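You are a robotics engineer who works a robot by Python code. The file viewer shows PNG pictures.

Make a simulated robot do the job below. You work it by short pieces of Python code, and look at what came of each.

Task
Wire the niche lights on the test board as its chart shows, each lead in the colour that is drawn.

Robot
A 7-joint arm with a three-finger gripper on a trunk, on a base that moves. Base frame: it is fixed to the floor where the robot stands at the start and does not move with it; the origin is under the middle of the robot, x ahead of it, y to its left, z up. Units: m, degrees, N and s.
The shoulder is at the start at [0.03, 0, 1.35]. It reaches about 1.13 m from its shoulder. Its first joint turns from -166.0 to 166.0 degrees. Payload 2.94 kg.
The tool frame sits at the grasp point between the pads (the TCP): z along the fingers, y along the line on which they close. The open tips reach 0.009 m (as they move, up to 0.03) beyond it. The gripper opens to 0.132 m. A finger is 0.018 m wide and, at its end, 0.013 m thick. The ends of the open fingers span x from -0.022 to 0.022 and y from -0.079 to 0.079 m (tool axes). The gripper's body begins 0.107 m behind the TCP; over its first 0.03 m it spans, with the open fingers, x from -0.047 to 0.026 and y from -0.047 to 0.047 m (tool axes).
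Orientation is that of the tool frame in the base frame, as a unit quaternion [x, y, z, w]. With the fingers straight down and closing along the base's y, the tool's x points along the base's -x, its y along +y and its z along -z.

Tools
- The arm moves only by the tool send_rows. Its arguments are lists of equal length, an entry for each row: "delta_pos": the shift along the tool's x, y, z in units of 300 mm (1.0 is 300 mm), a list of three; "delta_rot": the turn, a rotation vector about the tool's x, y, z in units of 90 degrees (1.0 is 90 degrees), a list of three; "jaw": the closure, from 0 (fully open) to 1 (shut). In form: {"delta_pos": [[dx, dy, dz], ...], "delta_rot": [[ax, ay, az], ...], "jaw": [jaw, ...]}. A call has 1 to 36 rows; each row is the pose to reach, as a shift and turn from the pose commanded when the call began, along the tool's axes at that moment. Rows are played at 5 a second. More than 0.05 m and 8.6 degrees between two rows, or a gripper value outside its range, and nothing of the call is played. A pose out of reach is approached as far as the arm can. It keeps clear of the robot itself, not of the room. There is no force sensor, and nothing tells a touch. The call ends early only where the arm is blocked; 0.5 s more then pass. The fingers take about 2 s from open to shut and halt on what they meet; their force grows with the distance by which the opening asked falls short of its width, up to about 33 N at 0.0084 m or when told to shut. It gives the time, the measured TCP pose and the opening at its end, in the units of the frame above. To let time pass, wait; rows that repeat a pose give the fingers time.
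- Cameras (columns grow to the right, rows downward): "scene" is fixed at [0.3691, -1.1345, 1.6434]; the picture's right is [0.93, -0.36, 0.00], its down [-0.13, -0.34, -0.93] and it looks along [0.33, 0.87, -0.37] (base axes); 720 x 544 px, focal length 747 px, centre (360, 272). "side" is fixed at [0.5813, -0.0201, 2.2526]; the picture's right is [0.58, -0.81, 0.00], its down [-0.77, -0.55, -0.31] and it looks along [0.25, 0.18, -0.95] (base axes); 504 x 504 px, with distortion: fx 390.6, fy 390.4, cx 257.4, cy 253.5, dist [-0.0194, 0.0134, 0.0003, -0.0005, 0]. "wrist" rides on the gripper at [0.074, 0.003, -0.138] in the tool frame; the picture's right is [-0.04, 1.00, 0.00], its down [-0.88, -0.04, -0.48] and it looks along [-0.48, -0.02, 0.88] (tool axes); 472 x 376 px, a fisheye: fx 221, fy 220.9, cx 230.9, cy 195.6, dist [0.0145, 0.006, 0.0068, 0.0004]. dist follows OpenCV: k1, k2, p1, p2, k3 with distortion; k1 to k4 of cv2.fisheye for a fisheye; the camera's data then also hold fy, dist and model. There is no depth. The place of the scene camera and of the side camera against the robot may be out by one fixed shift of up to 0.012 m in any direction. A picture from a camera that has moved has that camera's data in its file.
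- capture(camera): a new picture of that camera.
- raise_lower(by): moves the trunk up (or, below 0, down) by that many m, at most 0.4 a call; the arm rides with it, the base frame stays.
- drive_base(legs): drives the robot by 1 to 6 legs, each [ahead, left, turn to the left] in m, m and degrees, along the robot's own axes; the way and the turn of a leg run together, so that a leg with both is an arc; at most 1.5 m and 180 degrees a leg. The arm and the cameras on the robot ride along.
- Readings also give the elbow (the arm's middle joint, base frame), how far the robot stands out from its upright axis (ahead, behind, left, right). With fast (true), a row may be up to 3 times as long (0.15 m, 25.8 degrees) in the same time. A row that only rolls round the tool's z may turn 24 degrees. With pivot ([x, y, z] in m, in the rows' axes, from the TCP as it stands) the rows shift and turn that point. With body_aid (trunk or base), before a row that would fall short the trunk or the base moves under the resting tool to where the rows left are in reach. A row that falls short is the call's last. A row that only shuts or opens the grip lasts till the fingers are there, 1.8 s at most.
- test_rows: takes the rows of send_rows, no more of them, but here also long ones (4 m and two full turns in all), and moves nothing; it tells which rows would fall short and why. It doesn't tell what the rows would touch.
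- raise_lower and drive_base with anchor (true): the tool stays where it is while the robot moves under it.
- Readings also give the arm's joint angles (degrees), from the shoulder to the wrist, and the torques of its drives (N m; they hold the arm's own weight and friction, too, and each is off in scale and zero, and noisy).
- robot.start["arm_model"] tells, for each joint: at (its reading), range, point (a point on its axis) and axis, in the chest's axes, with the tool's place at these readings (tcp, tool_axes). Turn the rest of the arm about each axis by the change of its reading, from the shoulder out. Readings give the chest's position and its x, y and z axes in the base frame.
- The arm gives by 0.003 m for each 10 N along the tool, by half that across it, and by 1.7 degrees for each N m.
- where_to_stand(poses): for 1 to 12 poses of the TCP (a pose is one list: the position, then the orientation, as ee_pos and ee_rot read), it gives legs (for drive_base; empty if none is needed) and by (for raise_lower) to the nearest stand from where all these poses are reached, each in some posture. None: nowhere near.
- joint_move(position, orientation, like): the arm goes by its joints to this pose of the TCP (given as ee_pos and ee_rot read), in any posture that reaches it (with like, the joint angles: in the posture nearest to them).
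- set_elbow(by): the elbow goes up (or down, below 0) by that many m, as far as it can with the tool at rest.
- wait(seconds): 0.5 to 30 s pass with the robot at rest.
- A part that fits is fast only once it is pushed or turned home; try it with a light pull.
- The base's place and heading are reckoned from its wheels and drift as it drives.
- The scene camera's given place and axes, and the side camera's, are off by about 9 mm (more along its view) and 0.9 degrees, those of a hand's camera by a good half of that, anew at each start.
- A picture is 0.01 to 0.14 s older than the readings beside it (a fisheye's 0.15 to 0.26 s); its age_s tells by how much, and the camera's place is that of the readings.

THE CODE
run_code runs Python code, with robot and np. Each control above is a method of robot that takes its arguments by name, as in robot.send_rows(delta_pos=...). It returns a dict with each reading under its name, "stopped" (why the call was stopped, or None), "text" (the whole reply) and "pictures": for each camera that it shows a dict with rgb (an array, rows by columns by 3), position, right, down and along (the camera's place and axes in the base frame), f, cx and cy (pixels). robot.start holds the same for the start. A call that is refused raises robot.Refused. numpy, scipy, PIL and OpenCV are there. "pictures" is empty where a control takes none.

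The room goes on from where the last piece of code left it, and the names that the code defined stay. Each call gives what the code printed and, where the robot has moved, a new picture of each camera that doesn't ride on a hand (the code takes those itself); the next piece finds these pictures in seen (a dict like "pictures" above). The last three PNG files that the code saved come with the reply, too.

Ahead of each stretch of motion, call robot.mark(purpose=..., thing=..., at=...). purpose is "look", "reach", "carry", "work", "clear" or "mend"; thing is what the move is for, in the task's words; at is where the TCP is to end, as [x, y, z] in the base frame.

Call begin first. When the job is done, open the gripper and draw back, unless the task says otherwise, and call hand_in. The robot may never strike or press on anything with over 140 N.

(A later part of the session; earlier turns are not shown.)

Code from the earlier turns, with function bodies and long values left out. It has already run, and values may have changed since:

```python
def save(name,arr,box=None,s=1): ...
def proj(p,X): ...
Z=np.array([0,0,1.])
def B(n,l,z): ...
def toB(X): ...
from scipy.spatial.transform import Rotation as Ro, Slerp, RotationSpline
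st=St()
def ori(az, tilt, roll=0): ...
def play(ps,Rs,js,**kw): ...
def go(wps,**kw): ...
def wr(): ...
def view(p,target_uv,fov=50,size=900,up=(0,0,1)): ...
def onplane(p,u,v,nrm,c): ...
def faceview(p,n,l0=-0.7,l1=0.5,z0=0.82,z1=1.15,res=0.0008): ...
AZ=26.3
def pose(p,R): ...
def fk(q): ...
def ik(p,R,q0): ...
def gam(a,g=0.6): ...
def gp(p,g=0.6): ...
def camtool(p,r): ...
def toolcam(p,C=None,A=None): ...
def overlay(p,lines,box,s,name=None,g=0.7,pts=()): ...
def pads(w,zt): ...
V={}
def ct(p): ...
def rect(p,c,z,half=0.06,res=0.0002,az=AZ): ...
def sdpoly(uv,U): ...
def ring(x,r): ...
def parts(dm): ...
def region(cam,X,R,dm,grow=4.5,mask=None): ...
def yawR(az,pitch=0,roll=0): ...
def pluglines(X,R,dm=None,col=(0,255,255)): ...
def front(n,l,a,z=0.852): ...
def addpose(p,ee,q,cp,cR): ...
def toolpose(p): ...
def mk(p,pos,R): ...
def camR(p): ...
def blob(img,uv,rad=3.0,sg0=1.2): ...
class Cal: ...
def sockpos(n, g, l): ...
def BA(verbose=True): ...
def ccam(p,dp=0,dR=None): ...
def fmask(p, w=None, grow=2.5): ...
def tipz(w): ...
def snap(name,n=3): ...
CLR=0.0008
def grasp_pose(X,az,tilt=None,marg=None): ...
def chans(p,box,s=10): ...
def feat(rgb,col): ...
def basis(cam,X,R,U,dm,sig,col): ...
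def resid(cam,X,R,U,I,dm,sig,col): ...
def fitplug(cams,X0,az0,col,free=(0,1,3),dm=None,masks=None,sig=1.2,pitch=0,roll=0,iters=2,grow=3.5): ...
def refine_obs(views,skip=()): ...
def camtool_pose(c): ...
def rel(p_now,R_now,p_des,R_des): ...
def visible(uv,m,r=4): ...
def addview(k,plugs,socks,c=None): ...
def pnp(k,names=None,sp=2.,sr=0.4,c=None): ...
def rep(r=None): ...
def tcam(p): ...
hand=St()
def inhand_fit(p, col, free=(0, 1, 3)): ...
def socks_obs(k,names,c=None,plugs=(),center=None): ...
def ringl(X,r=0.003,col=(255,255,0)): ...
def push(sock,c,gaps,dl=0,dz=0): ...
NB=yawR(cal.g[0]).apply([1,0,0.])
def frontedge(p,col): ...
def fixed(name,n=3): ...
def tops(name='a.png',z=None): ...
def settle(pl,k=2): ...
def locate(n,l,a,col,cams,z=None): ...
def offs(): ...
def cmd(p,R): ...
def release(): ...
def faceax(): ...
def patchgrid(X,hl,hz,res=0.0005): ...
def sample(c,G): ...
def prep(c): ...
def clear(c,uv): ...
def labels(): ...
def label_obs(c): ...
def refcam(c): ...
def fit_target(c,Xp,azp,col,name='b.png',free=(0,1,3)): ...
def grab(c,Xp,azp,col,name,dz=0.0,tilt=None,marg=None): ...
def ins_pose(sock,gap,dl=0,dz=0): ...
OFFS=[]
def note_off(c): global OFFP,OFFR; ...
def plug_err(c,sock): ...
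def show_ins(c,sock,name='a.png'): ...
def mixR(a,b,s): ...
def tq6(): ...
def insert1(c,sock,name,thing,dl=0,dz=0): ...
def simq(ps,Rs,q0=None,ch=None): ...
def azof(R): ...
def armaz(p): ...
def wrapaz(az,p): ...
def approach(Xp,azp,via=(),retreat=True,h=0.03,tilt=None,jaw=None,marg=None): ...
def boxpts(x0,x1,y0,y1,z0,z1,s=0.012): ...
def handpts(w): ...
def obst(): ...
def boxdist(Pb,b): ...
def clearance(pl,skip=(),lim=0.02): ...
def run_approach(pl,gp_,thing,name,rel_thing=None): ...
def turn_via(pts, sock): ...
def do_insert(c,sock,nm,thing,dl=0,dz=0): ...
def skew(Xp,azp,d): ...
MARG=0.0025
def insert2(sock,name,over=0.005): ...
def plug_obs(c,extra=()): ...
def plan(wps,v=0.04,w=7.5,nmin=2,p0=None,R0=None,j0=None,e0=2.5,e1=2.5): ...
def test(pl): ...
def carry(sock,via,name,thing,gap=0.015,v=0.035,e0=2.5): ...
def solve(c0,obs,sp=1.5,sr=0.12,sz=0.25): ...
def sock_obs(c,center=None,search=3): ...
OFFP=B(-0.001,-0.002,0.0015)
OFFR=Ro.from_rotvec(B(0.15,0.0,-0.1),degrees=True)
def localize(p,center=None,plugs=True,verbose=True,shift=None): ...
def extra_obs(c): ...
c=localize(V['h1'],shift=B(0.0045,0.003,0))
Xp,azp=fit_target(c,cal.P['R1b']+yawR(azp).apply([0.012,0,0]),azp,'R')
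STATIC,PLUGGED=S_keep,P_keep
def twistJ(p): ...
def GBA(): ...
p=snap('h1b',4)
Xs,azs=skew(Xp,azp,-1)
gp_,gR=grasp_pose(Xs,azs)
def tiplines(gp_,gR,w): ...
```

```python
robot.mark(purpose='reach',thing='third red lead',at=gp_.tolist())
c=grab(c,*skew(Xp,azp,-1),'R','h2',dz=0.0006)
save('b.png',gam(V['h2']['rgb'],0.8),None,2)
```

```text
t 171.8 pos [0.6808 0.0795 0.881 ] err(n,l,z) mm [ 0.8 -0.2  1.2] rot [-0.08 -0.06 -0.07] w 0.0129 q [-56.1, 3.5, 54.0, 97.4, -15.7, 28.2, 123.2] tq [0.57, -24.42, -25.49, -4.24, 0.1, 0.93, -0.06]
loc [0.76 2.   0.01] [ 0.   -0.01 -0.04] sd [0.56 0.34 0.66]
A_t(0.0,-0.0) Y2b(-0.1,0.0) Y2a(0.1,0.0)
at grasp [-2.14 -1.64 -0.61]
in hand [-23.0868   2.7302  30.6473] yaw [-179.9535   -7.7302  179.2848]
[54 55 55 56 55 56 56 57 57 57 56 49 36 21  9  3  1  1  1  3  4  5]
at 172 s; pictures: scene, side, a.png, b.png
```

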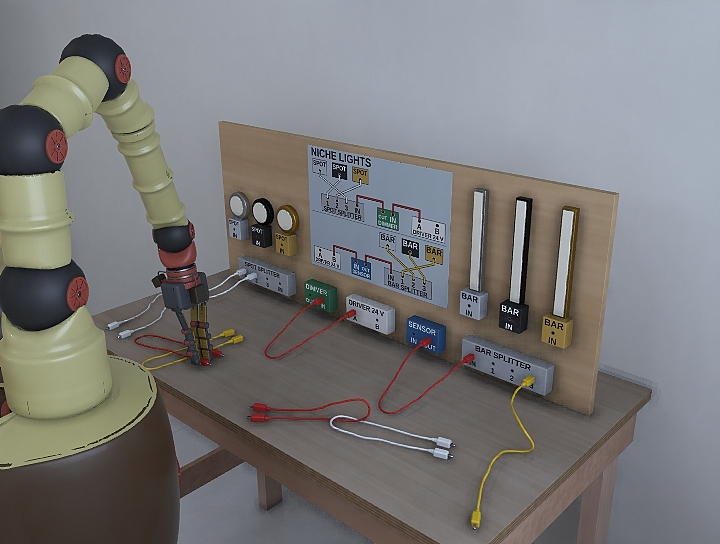

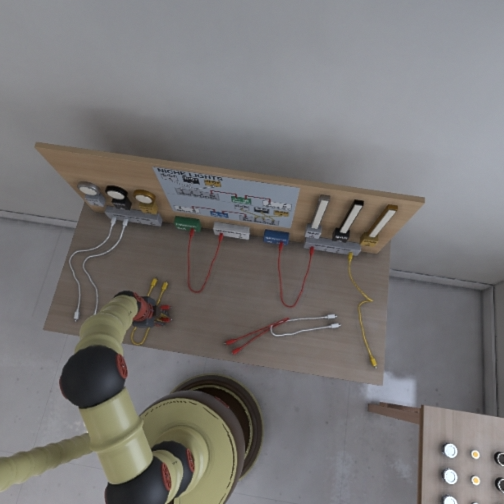

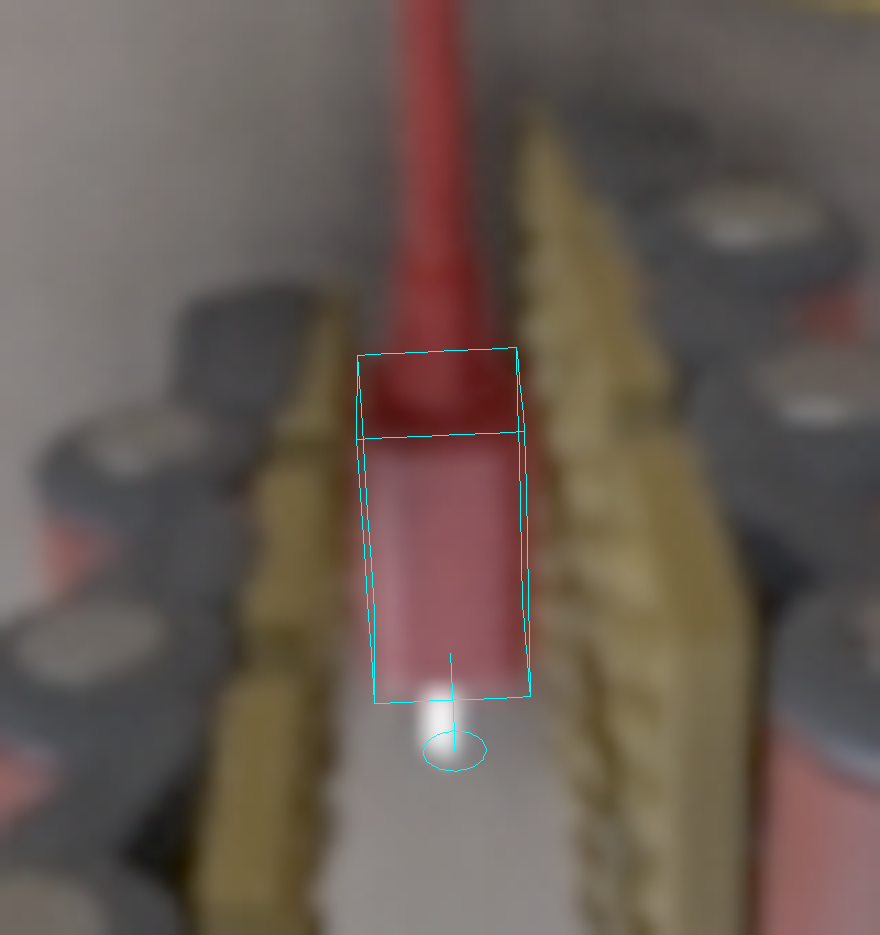

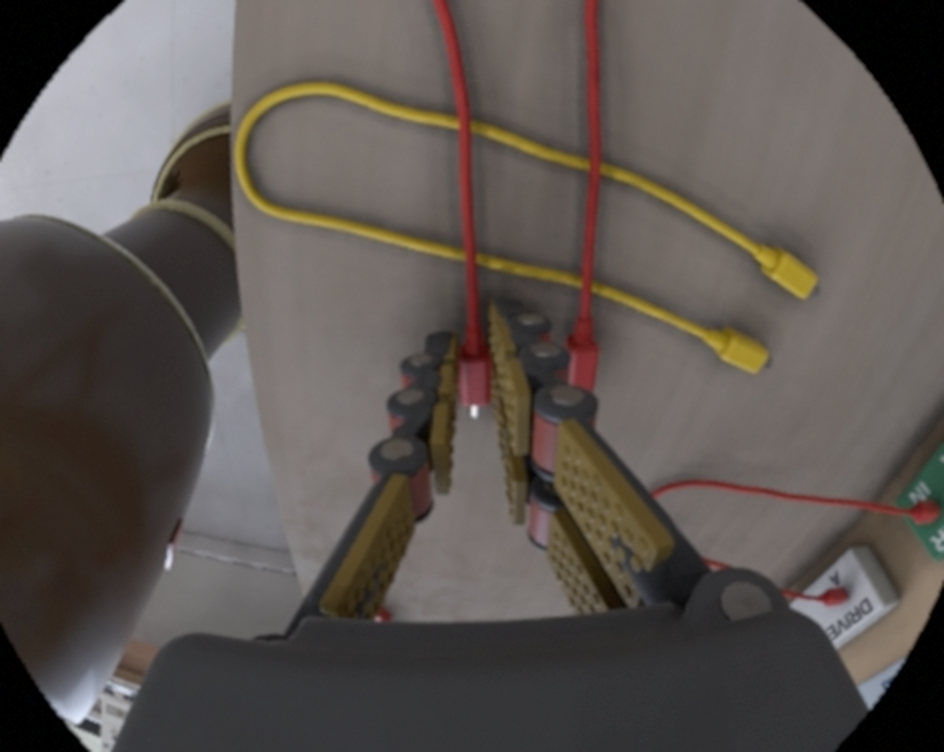

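```python
hand.X[0]=-0.0228
OFFP=B(0,-.0015,0);OFFR=Ro.identity() if False else OFFR
print([(np.round(o[0],3),np.round(o[1],1),np.round(o[2],2)) for o in OFFS[-14:]])
```

```text
[(array([ 0.976, -0.297,  0.931]), array([ 1.7, -1. , -1.4]), array([ 0.38, -0.02, -0.02])), (array([0.776, 0.262, 0.907]), array([-1.6, -4.9,  2.4]), array([ 0.19,  0.01, -0.12])), (array([0.777, 0.261, 0.906]), array([-1.7, -3.7,  2.8]), array([ 0.17,  0.01, -0.51])), (array([0.77 , 0.257, 0.882]), array([-2. , -3.7,  2.1]), array([ 0.05, -0.17, -0.32])), (array([ 0.975, -0.549,  0.928]), array([ 0.7, -2.6,  0.7]), array([0.17, 0.15, 0.13])), (array([ 0.78 , -0.235,  0.911]), array([-0.6, -2. ,  0.6]), array([ 0.26, -0.1 ,  0.  ])), (array([ 0.784, -0.235,  0.881]), array([ 0.2, -1.2,  0.8]), array([ 0.07,  0.03, -0.17])), (array([0.977, 0.328, 0.927]), array([-1.1, -1.3,  2. ]), array([ 0.34,  0.19, -0.17])), (array([0.879, 0.231, 0.911]), array([-0.5, -0.9,  1.5]), array([0.28, 0.68, 0.58])), (array([0.88 , 0.231, 0.912]), array([-1.3, -0.9,  0.4]), array([-0.11, -0.04,  0.41])), (array([0.88 , 0.237, 0.88 ]), array([-1.8, -0.5,  1.2]), array([0.2 , 0.  , 0.08])), (array([0.978, 0.284, 0.928]), array([-0.7, -0.5,  1.6]), array([ 0.07,  0.2 , -0.42])), (array([0.682, 0.084, 0.912]), array([-0.5,  1.5,  0.5]), array([0.35, 0.02, 0.07])), (array([0.685, 0.09 , 0.914]), array([-3.4, -4. , -1.6]), array([ 0.38,  0.13, -0.58]))]
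at 172 s; pictures: none, as the robot has not moved
```

```python
OFFP=B(.001,-.001,-.0006);OFFR=Ro.from_rotvec(B(.3,.05,0),degrees=True)
via=turn_via([(.686,.083,.95,0.03),(.705,.075,1.15,.3),(.72,.05,1.32,.55),(.72,.01,1.355,.7),(.725,-.035,1.32,.8),(.81,-.095,1.25,.9),(.89,-.175,1.125,1),(.93,-.237,0.995,1)],None)
tp,tR=cmd(*ins_pose('SENIN',0.015))
pl=plan([(a,b,1.) for a,b in via]+[(tp-NB*0.018+Z*0.003,tR,1.),(tp,tR,1.)],v=0.035)
clearance(pl,skip=('table',))
c=carry('SENIN',via,'h3','third red lead')
```

```text
clearance {'plug SENOUT': (0.0178, 31), 'SEN': (0.0177, 31)}
35 every row is in reach
t 178.9 pos [ 0.9783 -0.2537  0.9282] err(n,l,z) mm [-0.5  0.5 -0.1] rot [-0.12 -0.13  0.06] w 0.0133 q [-13.3, 30.3, 33.8, 68.8, 2.9, 39.2, -15.0] tq [0.2, -45.04, -36.1, -11.05, 0.03, -0.32, 0.05]
loc [ 0.2  -0.05 -0.25] [-0.06 -0.01  0.1 ] sd [0.09 0.14 0.13]
B(0.1,-0.0) SENIN(0.1,0.1) BS1(-0.1,0.1) BS2(-0.0,-0.1) barS(-0.1,0.1) A_t(0.0,0.0) B_t(-0.1,-0.0) B_b(-0.2,-0.1) BSIN_t(0.1,-0.1) BS1_t(0.1,-0.1) BS1_b(0.3,-0.1) BS2_t(0.3,-0.1) BS3_t(0.3,-0.1) barS_b(-0.0,-0.0) drv_t(-0.3,0.0)
off (array([ 0.6775, -0.5203, -0.0536]), array([ 0.2933,  0.1021, -0.1606]))
plug from home (n,l,z) mm [-14.65  -0.4   -0.52] angle [ 0.01 -0.05  0.16]
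[ 35  35  37  38  40  42  44  46  47  47  46  40  27  12  -1  -8 -10 -12 -13 -13 -11  -7]
at 179 s; pictures: scene, side, a.png, b.png
```

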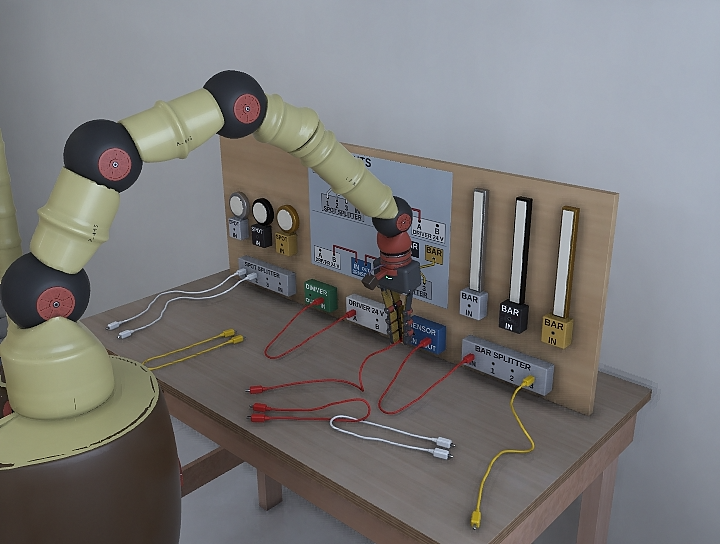

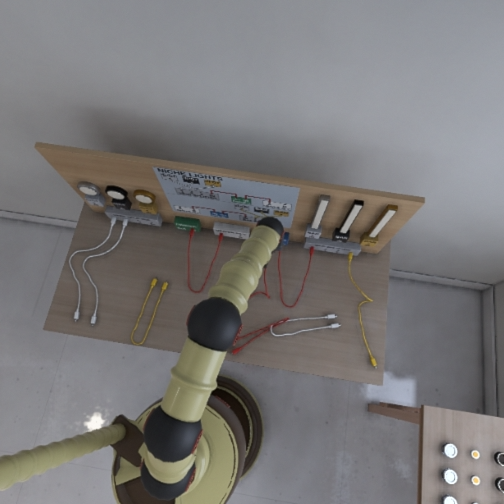

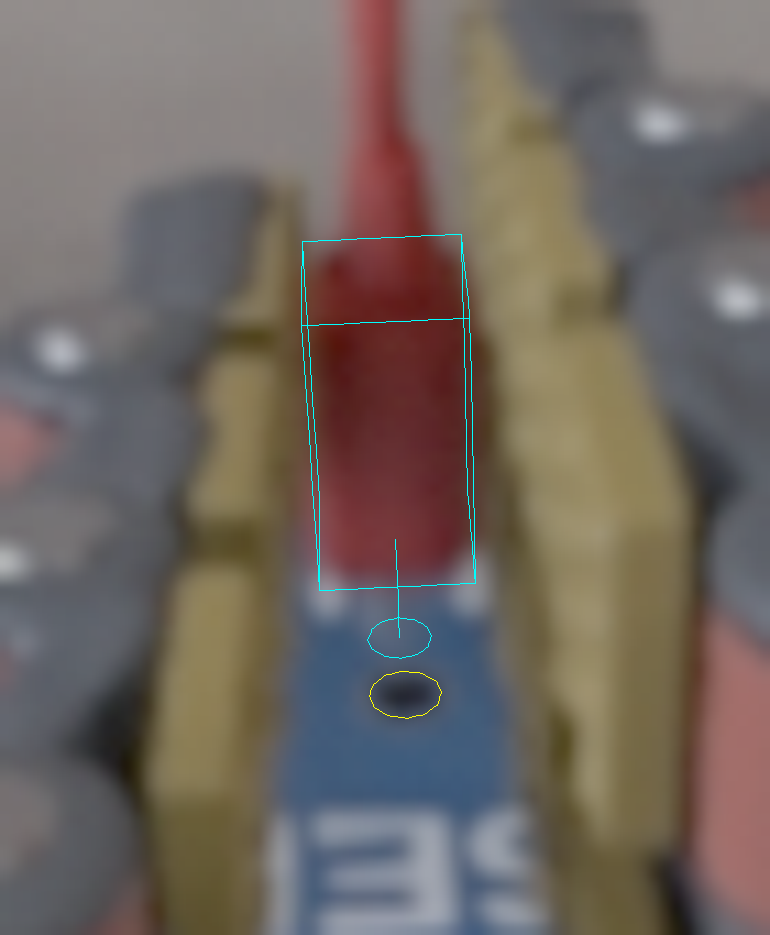

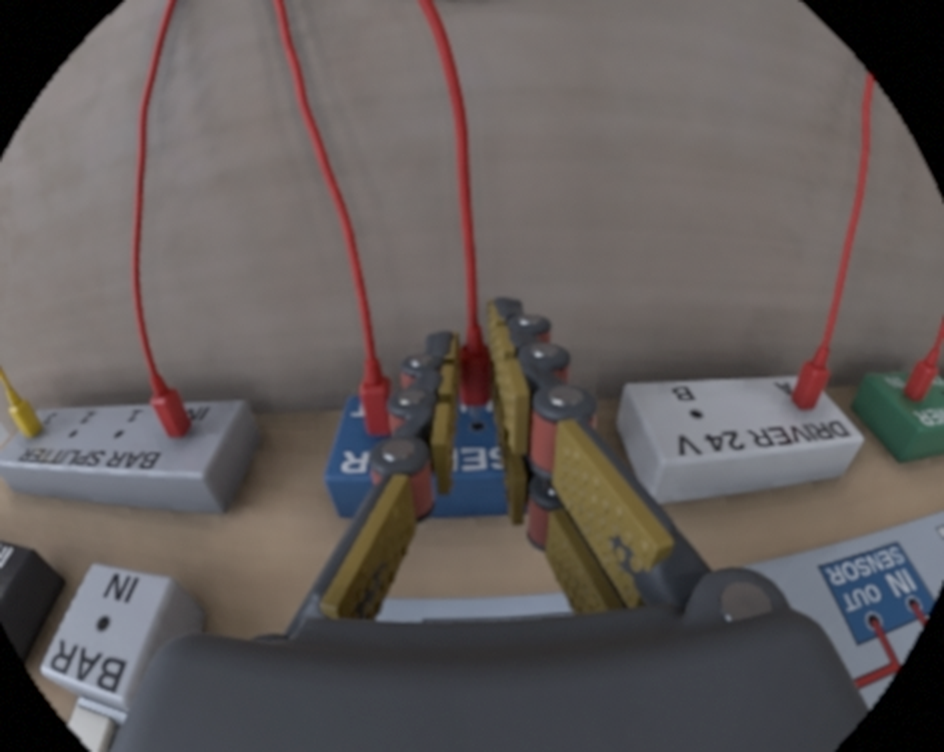

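```python
c=do_insert(c,'SENIN','h4','third red lead',dl=0.0003,dz=0.0)
cs,cd=tops('b.png')
```

```text
socket seen off by l,z 0.06 0.08
plug from home (n,l,z) mm [-14.65  -0.46  -0.52] angle [ 0.01 -0.05  0.16]
t 180.2 pos [ 0.9861 -0.2523  0.929 ] err(n,l,z) mm [-2.4  1.1  0.2] rot [-0.14  0.18  0.22] w 0.0133 q [-13.7, 31.8, 32.9, 67.2, 2.6, 40.5, -14.4] tq [-0.47, -46.13, -38.56, -12.88, 0.26, -1.38, 0.02]
dtq [-0.7 -1.1 -2.5 -1.8  0.2 -1.1 -0. ]
loc [-0.92 -0.96 -0.02] [ 0.08 -0.01  0.17] sd [0.1  0.18 0.12]
plug from home (n,l,z) mm [-7.36 -0.05  0.01] angle [0.1  0.15 0.16]
[ 32  33  34  35  36  38  39  41  42  42  41  37  26  12   1  -5  -6  -7  -8 -10 -12 -13]
t 181.9 pos [ 0.993  -0.2512  0.9293] err(n,l,z) mm [-5.5  2.3  0.5] rot [-0.21  0.43  0.33] w 0.0133 q [-13.8, 33.4, 32.0, 65.5, 2.5, 41.8, -14.1] tq [-1.26, -47.21, -40.21, -15.47, 0.81, -3.95, -0.03]
dtq push [-1.5 -2.2 -4.1 -4.4  0.8 -3.6 -0.1]
t 182.7 pos [ 0.9926 -0.2511  0.9289] err(n,l,z) mm [2.2 2.3 0.1] rot [-0.27 -0.38  0.1 ] w 0.0133 q [-13.7, 32.0, 32.8, 66.9, 2.7, 40.1, -14.4] tq [0.38, -46.35, -33.75, -8.62, 0.17, 1.23, -0.04]
dtq pull [ 0.2 -1.3  2.4  2.4  0.1  1.6 -0.1]
loc [-0.81 -1.15 -0.83] [-0.03  0.05  0.06] sd [0.1  0.18 0.11]
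plug from home (n,l,z) mm [ 0.24  0.15 -0.43] angle [-0.05 -0.28  0.04]
[31 32 34 36 37 39 40 42 43 43 43 38 27 12 -2 -8 -8 -7 -6 -5 -4 -3]
SEATED SENIN
at 183 s; pictures: scene, side, a.png, b.png
```

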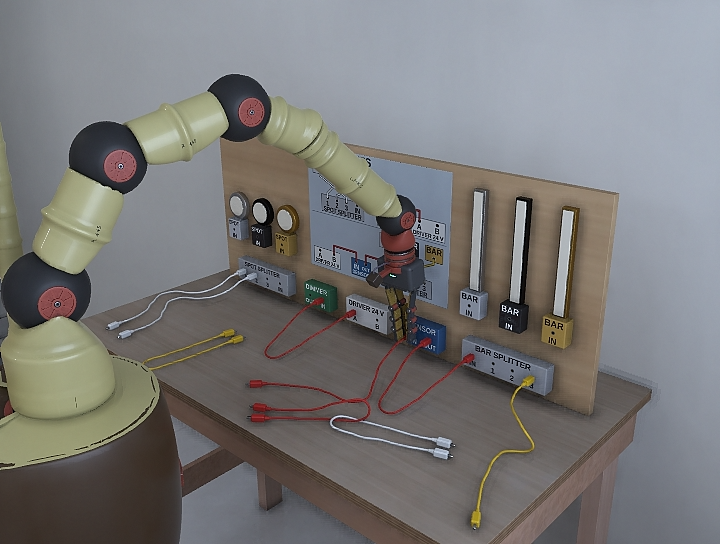

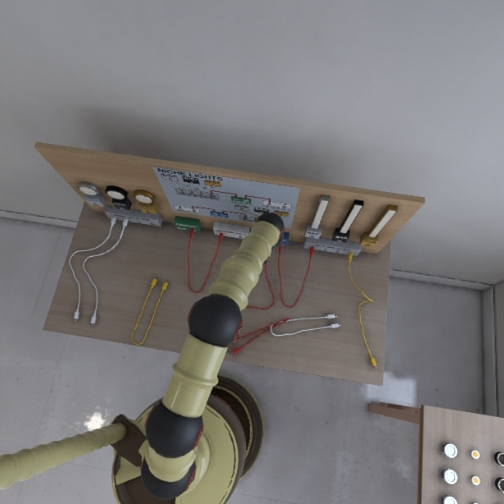

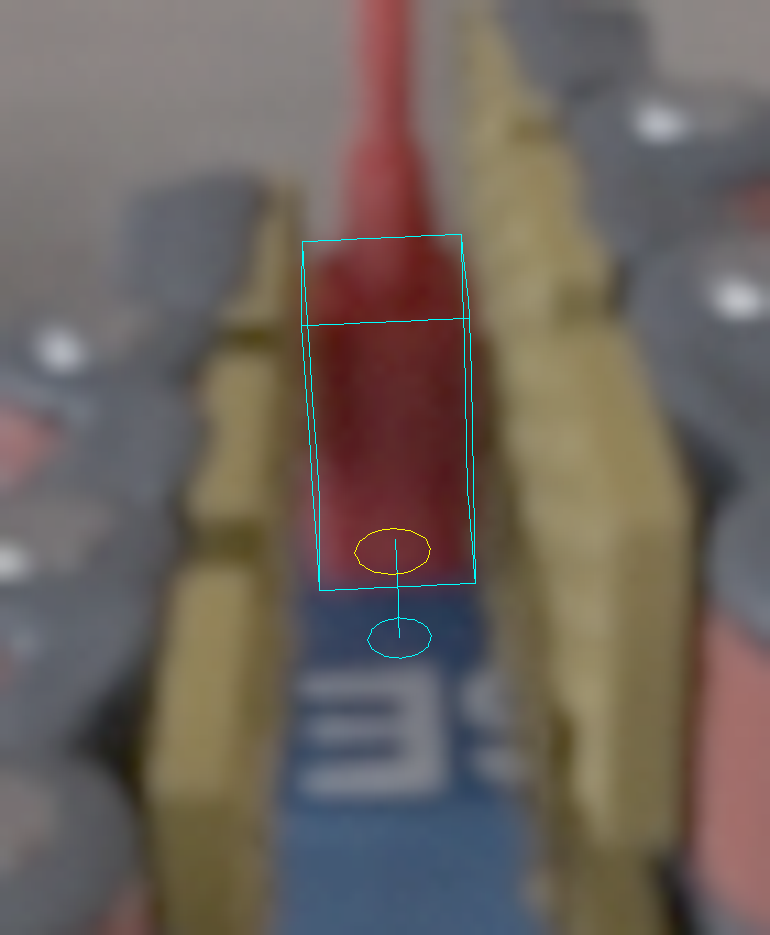

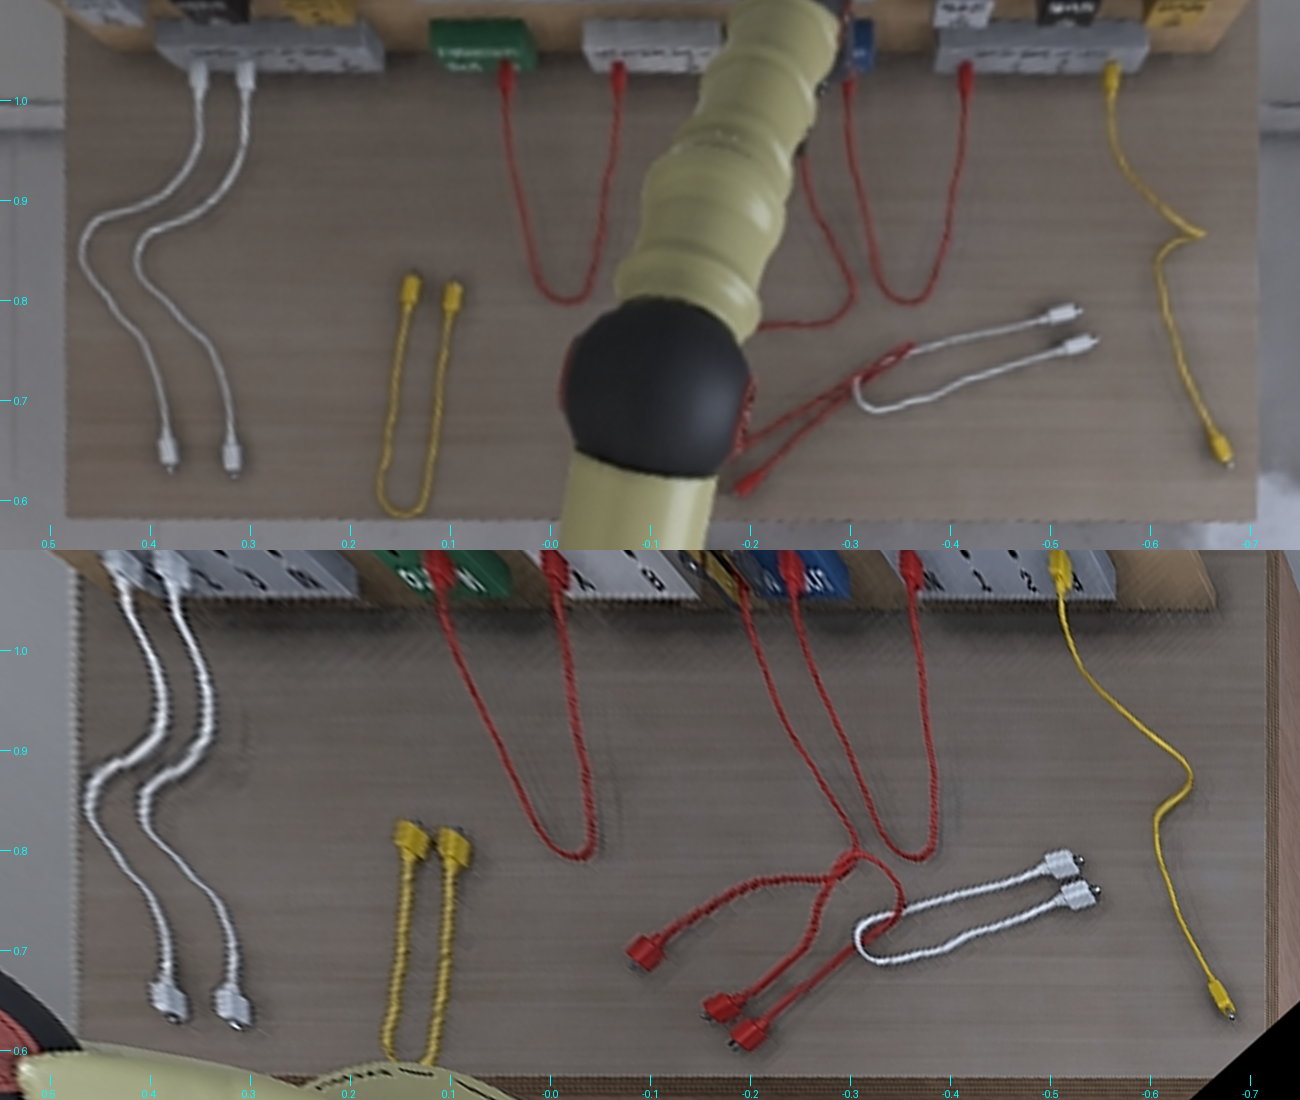

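```python
Xp,azp=locate(.695,-.096,133,'R',[cs])
u,v=proj(cs,Xp).astype(int);overlay(cs,pluglines(Xp,yawR(azp)),(u-25,v-25,u+45,v+25),12,'a.png')
OFFP=B(-.0003,-.0015,0.0);OFFR=Ro.from_rotvec(B(.2,0,0),degrees=True)
pl,gp_,ok=approach(Xp,azp-1,via=[B(.92,-.22,.995),B(.79,-.15,.965)])
clearance(pl,skip=('table','plug SENIN'))
```

```text
plug [ 0.6974 -0.0947  0.8535] 134.3 3.87
20 every row is in reach
q end [[ -21.6    2.5   51.    98.6   10.    34.4 -146.6    0. ]
 [ -22.3    5.    53.    97.4   10.7   31.1 -146.8    0. ]]
clearance {'SEN': (0.0069, 0), 'plug SENOUT': (0.0121, 0)}
at 183 s; pictures: scene, side, a.png
```

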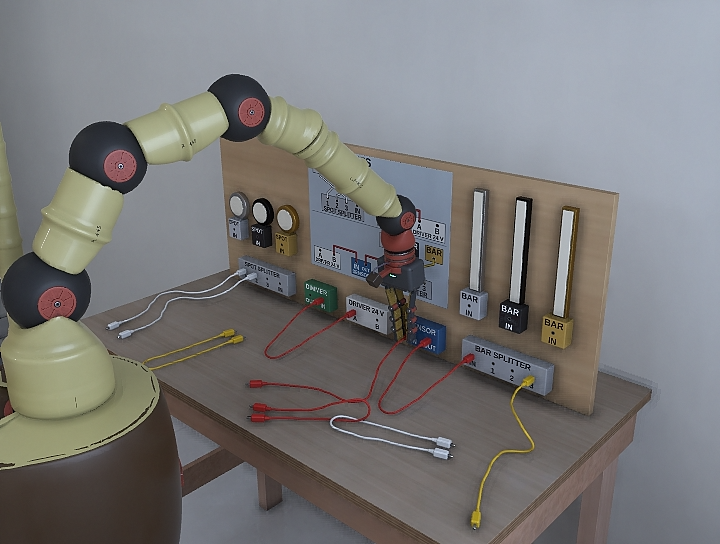

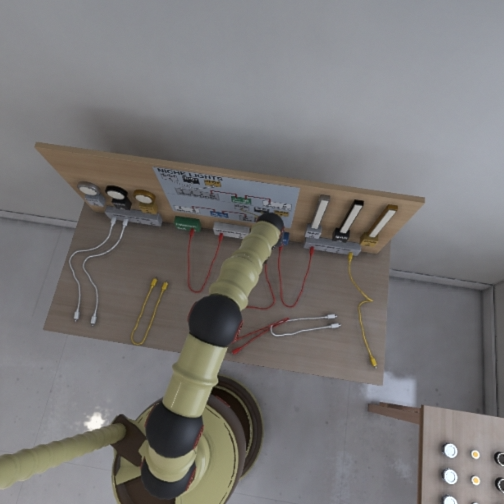

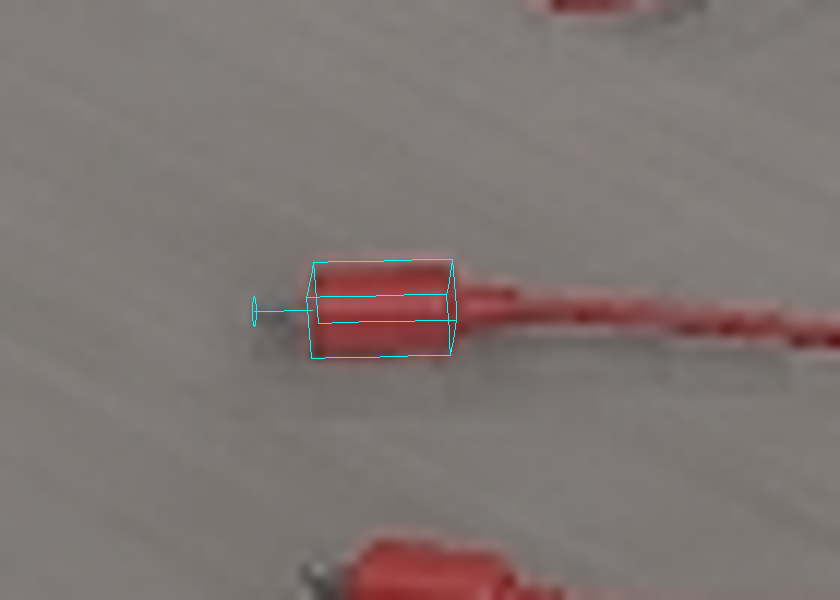

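```python
c=run_approach(pl,gp_,'third red lead, other plug','i1',rel_thing='third red lead')
Xp,azp=fit_target(c,Xp,azp,'R')
```

```text
t 188.8 pos [ 0.7111 -0.1103  0.9091] err(n,l,z) mm [ 0.1  0.9 -1.4] rot [-0.05  0.09 -0.19] w 0.0274 q [-21.9, 1.5, 51.9, 97.9, 9.7, 34.9, -146.0] tq [0.07, -26.82, -28.93, -7.66, 0.11, 0.4, 0.02]
loc [ 0.48 -0.1  -0.01] [ 0. -0.  0.] sd [1.02 1.32 0.84]
Y2b(0.1,0.1) Y2a(-0.1,-0.1)
off (array([-0.8186, -0.6472,  1.1663]), array([ 0.0051, -0.1509,  0.1079]))
target moved [-0.6  1.4  0. ] 0.9 fit 4.05 [0. 0.]
at 189 s; pictures: scene, side, a.png, b.png
```

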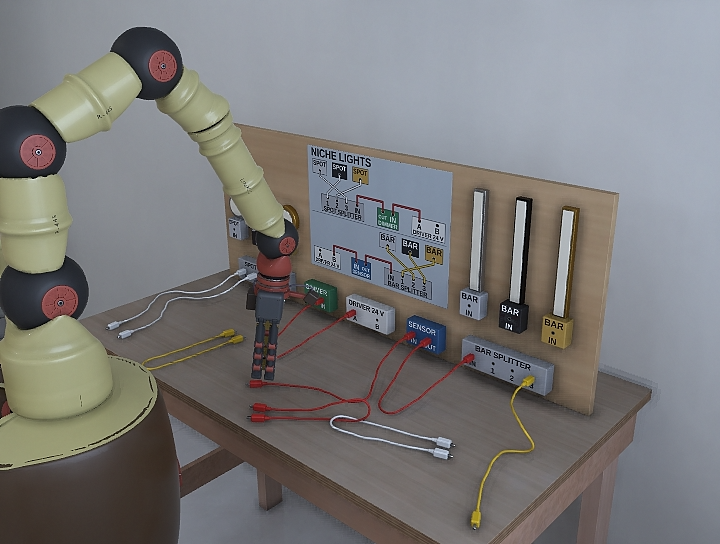

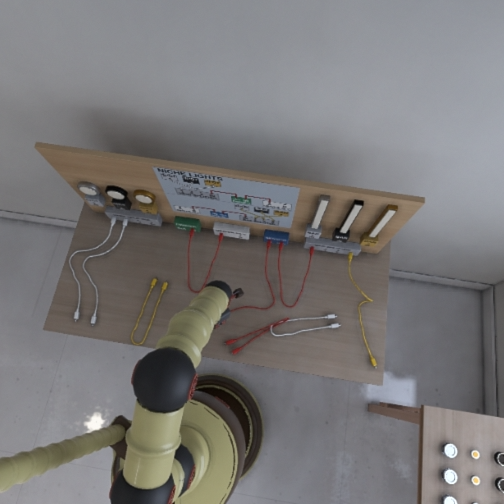

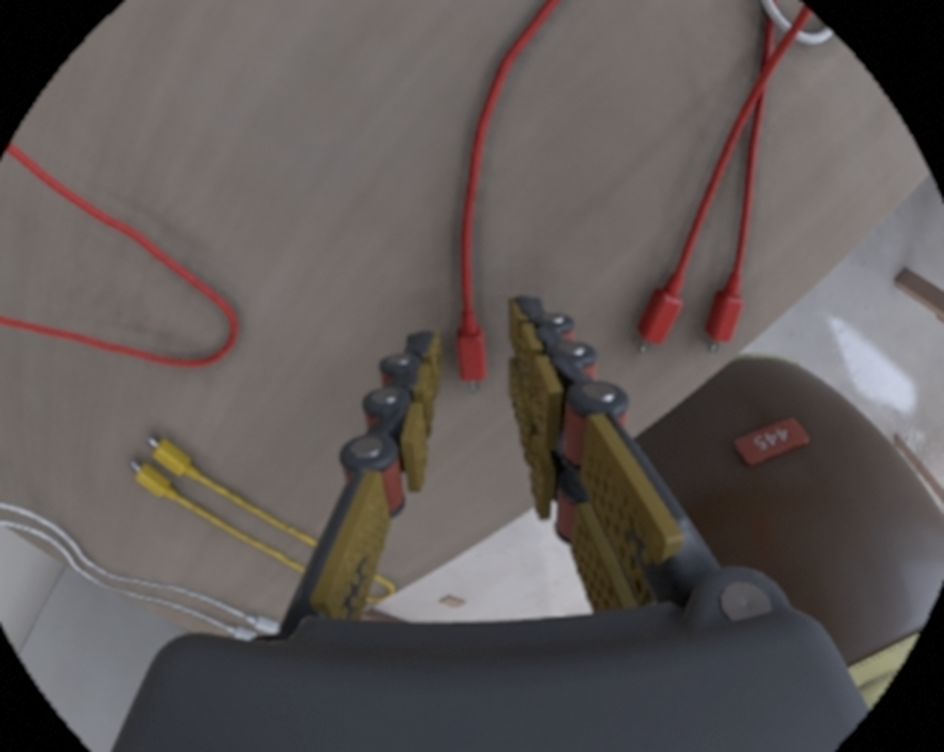

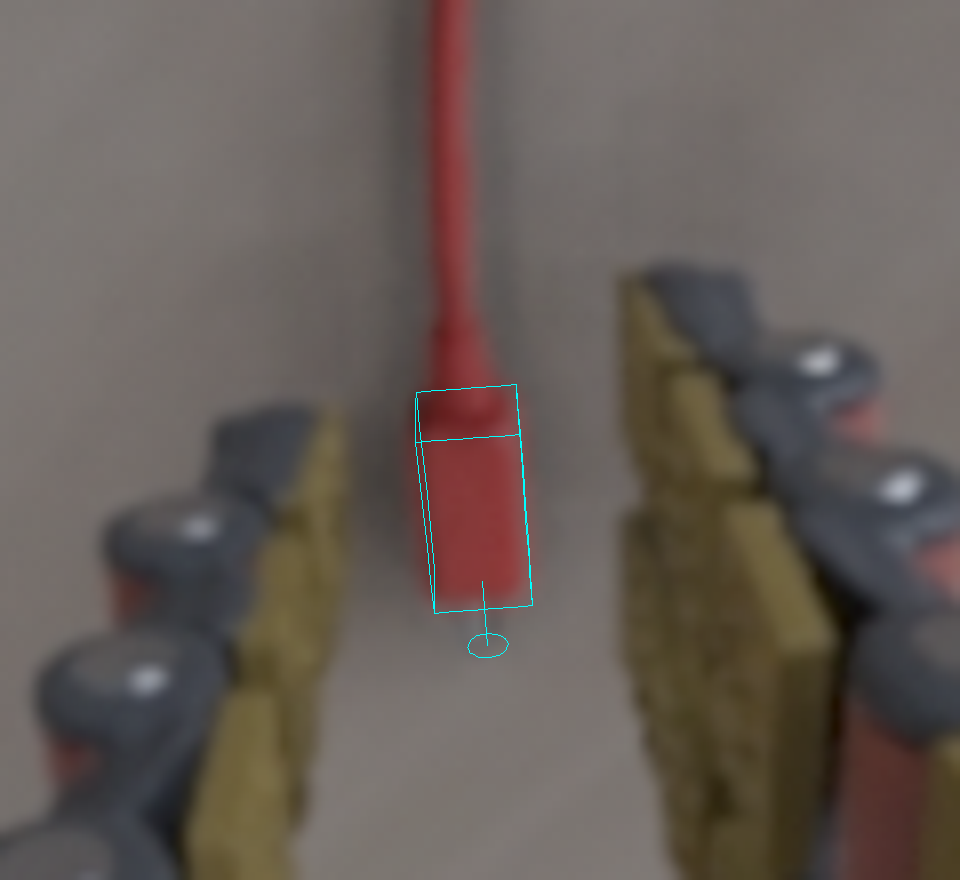

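```python
c=grab(c,*skew(Xp,azp,-1),'R','i2',dz=-0.0003,marg=0.003)
```

```text
t 191.1 pos [ 0.7088 -0.1062  0.882 ] err(n,l,z) mm [ 1.  -0.4  0.3] rot [-0.19  0.02  0.18] w 0.0126 q [-22.8, 3.7, 53.8, 97.0, 9.9, 31.5, -146.8] tq [0.56, -28.46, -28.35, -6.11, 0.17, 0.39, -0.04]
loc [ 0.94 -0.9  -0.48] [-0.03 -0.   -0.05] sd [1.   1.39 0.79]
Y2b(0.1,0.0) Y2a(-0.1,0.0)
at grasp [ 0.1  -0.79  0.29]
in hand [-25.3975  -0.6113  30.9774] yaw [ 179.9788   -7.7649 -179.726 ]
[52 52 52 51 52 52 51 52 52 52 52 52 47 37 23 10  5  3  3  4  5  6]
at 191 s; pictures: scene, side, a.png
```

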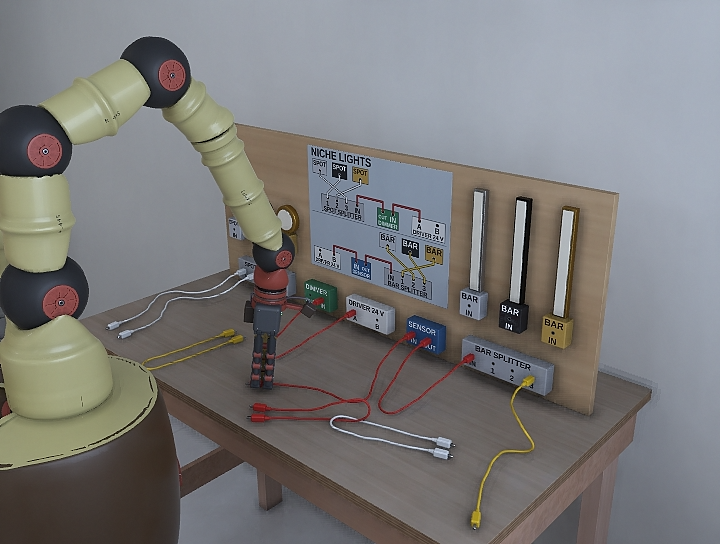

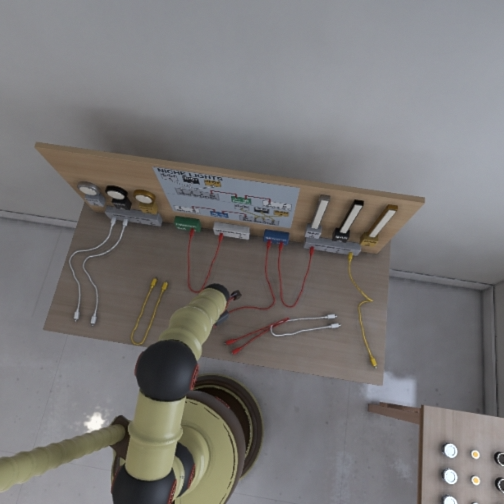

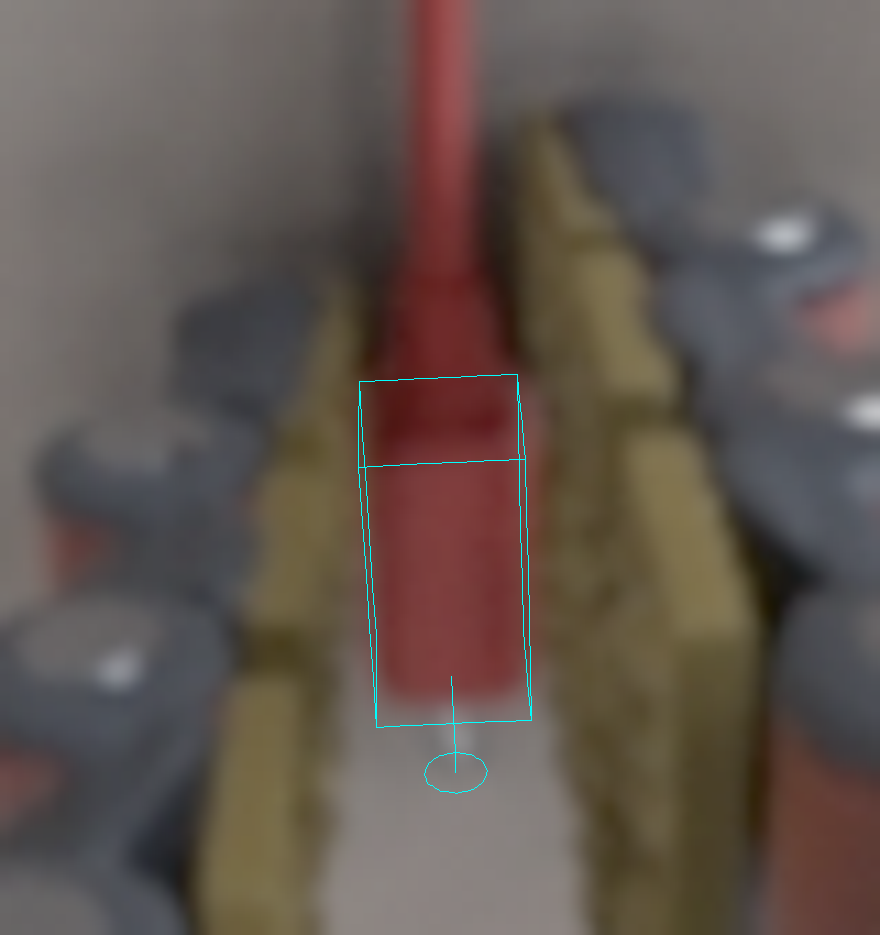

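```python
hand.X[0]=-0.024
OFFP=B(.0007,-.0007,-.0002);OFFR=Ro.from_rotvec(B(.3,.1,-.1),degrees=True)
via=turn_via([(.712,-.102,.915,0.08),(.77,-.085,.96,.42),(.85,-.105,.97,.8),(.915,-.138,.95,1)],None)
tp,tR=cmd(*ins_pose('B',0.015))
pl=plan([(a,b,1.) for a,b in via]+[(tp-NB*0.018+Z*0.003,tR,1.),(tp,tR,1.)],v=0.035)
clearance(pl,skip=('table',))
c=carry('B',via,'i3','third red lead, other plug')
```

```text
clearance {'DRV': (0.0185, 20)}
23 every row is in reach
t 195.8 pos [ 0.9774 -0.1448  0.929 ] err(n,l,z) mm [-0.2  1.1  0.2] rot [-0.16 -0.37  0.05] w 0.0126 q [-22.7, 28.1, 34.2, 72.6, 1.1, 36.8, -4.2] tq [0.56, -44.53, -34.79, -10.53, 0.19, -0.34, -0.03]
loc [-0.22  0.05 -0.51] [-0.16 -0.07  0.08] sd [0.13 0.14 0.15]
DIMOUT(-0.7,-0.1) B(-0.0,-0.0) BS1(-0.0,-0.1) DIMOUT_t(0.2,-0.0) DIMOUT_b(0.2,0.1) DIMIN_t(0.2,-0.0) SENIN_t(-0.1,0.2) SENOUT_t(0.1,0.1) BSIN_t(0.3,-0.2)
off (array([ 0.7415, -0.6248,  0.7821]), array([ 0.4123,  0.3527, -0.0724]))
plug from home (n,l,z) mm [-14.92  -0.14  -0.86] angle [-0.11 -0.25 -0.03]
[35 36 37 38 40 42 43 44 46 47 48 47 41 29 15  4 -1 -3 -4 -4 -3 -3]
at 196 s; pictures: scene, side, a.png, b.png
```

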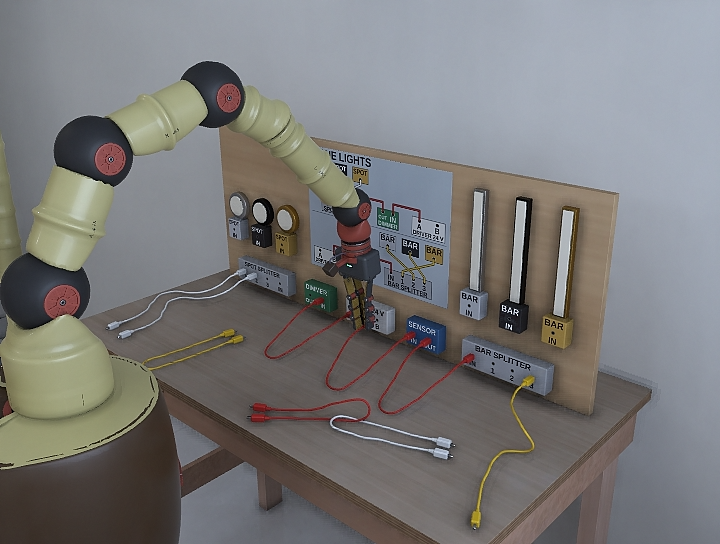

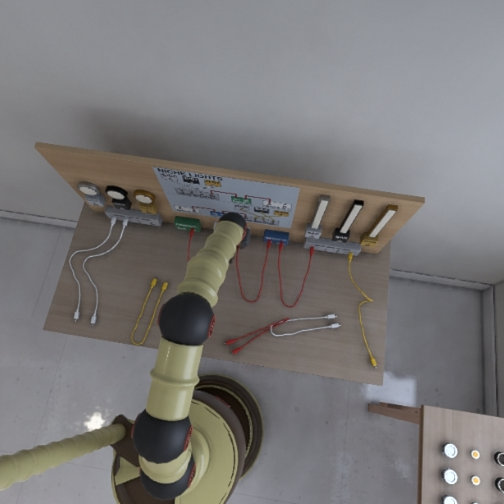

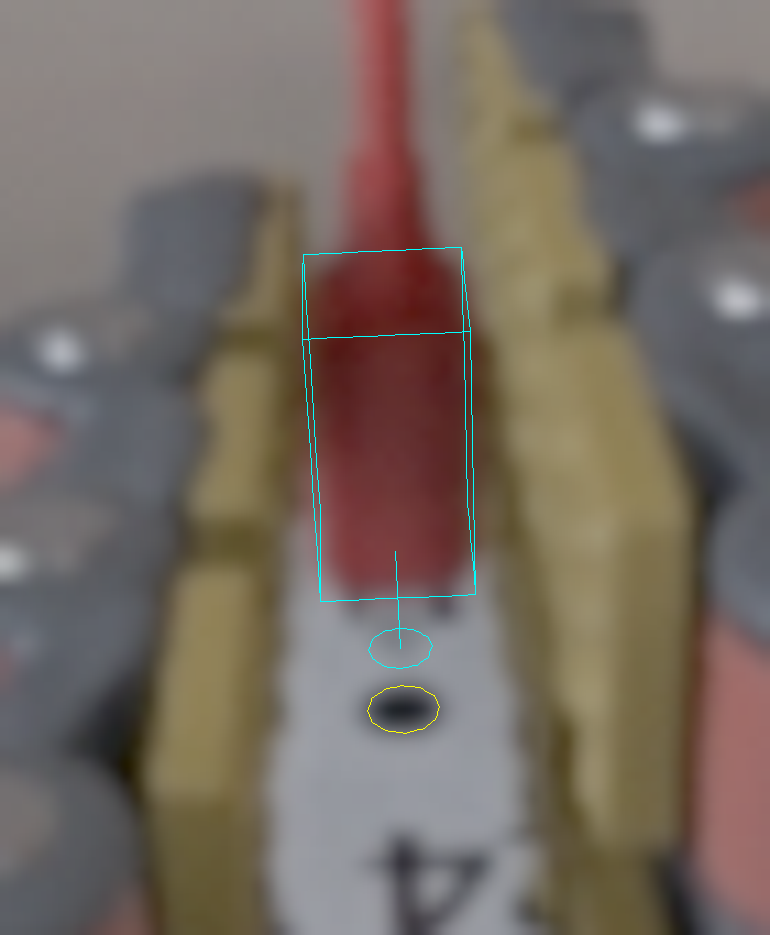

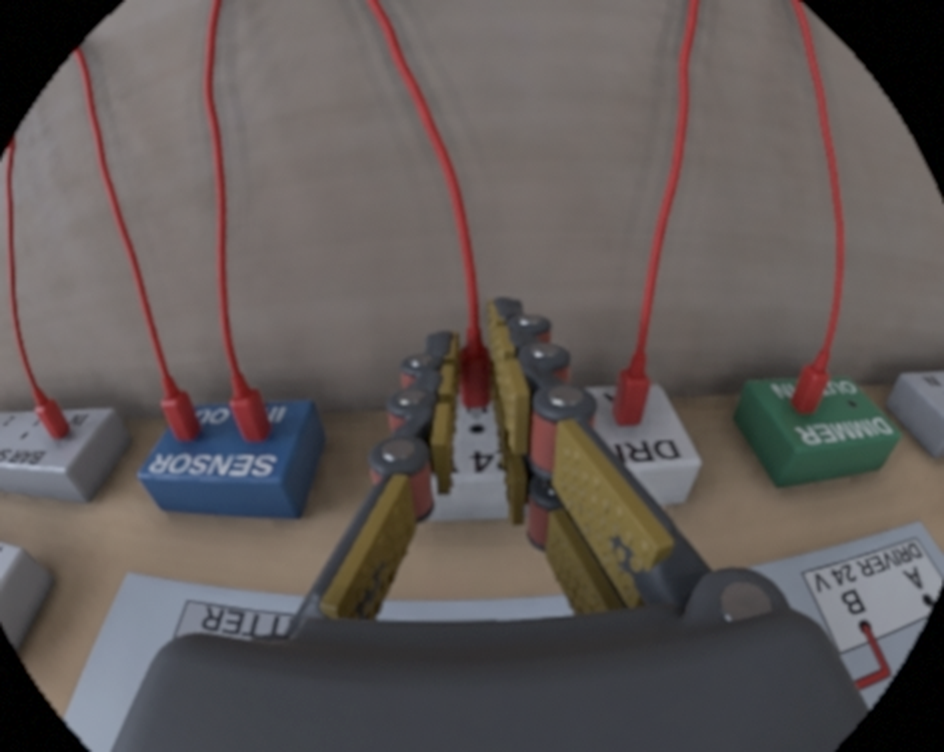

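```python
c=do_insert(c,'B','i4','third red lead, other plug',dl=0.0002,dz=0.0)
cs,cd=tops('b.png')
save('c.png',gam(cs['rgb'],0.8),(230,370,480,490),5)
```

```text
socket seen off by l,z -0.04 -0.01
plug from home (n,l,z) mm [-14.92  -0.11  -0.86] angle [-0.11 -0.25 -0.03]
t 197.1 pos [ 0.986 -0.144  0.93 ] err(n,l,z) mm [-1.6  1.7  0.2] rot [-0.07  0.16 -0.21] w 0.0131 q [-22.7, 30.0, 33.0, 70.5, 1.3, 38.8, -4.1] tq [-1.55, -45.15, -38.26, -13.19, 0.49, -1.76, -0.02]
dtq [-2.1 -0.6 -3.5 -2.7  0.3 -1.4  0. ]
loc [-0.74 -0.33 -0.42] [0.08 0.03 0.06] sd [0.14 0.2  0.13]
plug from home (n,l,z) mm [-6.86  0.2  -0.03] angle [ 0.41  0.44 -0.21]
[33 34 35 36 37 38 39 41 42 43 44 42 37 27 15  4  0 -2 -2 -2 -1 -1]
t 198.0 pos [ 0.9931 -0.1446  0.9308] err(n,l,z) mm [-4.5  1.1  1. ] rot [-0.07  0.74  0.01] w 0.0131 q [-22.7, 31.8, 32.1, 68.7, 1.3, 40.5, -4.2] tq [-0.75, -47.42, -42.79, -17.72, 0.62, -5.19, -0.04]
dtq push [-1.3 -2.9 -8.  -7.2  0.4 -4.9 -0. ]
t 198.9 pos [ 0.9905 -0.1447  0.9296] err(n,l,z) mm [ 3.   1.  -0.2] rot [ 0.04 -0.35 -0.18] w 0.0131 q [-22.7, 30.2, 32.9, 70.3, 1.4, 38.5, -4.3] tq [-0.49, -45.0, -33.12, -8.35, 0.35, 1.27, 0.02]
dtq pull [-1.  -0.5  1.7  2.2  0.2  1.6  0. ]
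loc [ 0.95 -0.84 -0.37] [0.01 0.01 0.11] sd [0.15 0.2  0.13]
plug from home (n,l,z) mm [-0.12  0.1  -0.07] angle [ 0.41  0.01 -0.08]
[32 33 35 36 38 39 41 42 43 45 44 43 37 27 14  5  0  0  0  0  1  1]
SEATED B
at 199 s; pictures: scene, side, a.png, b.png, c.png
```

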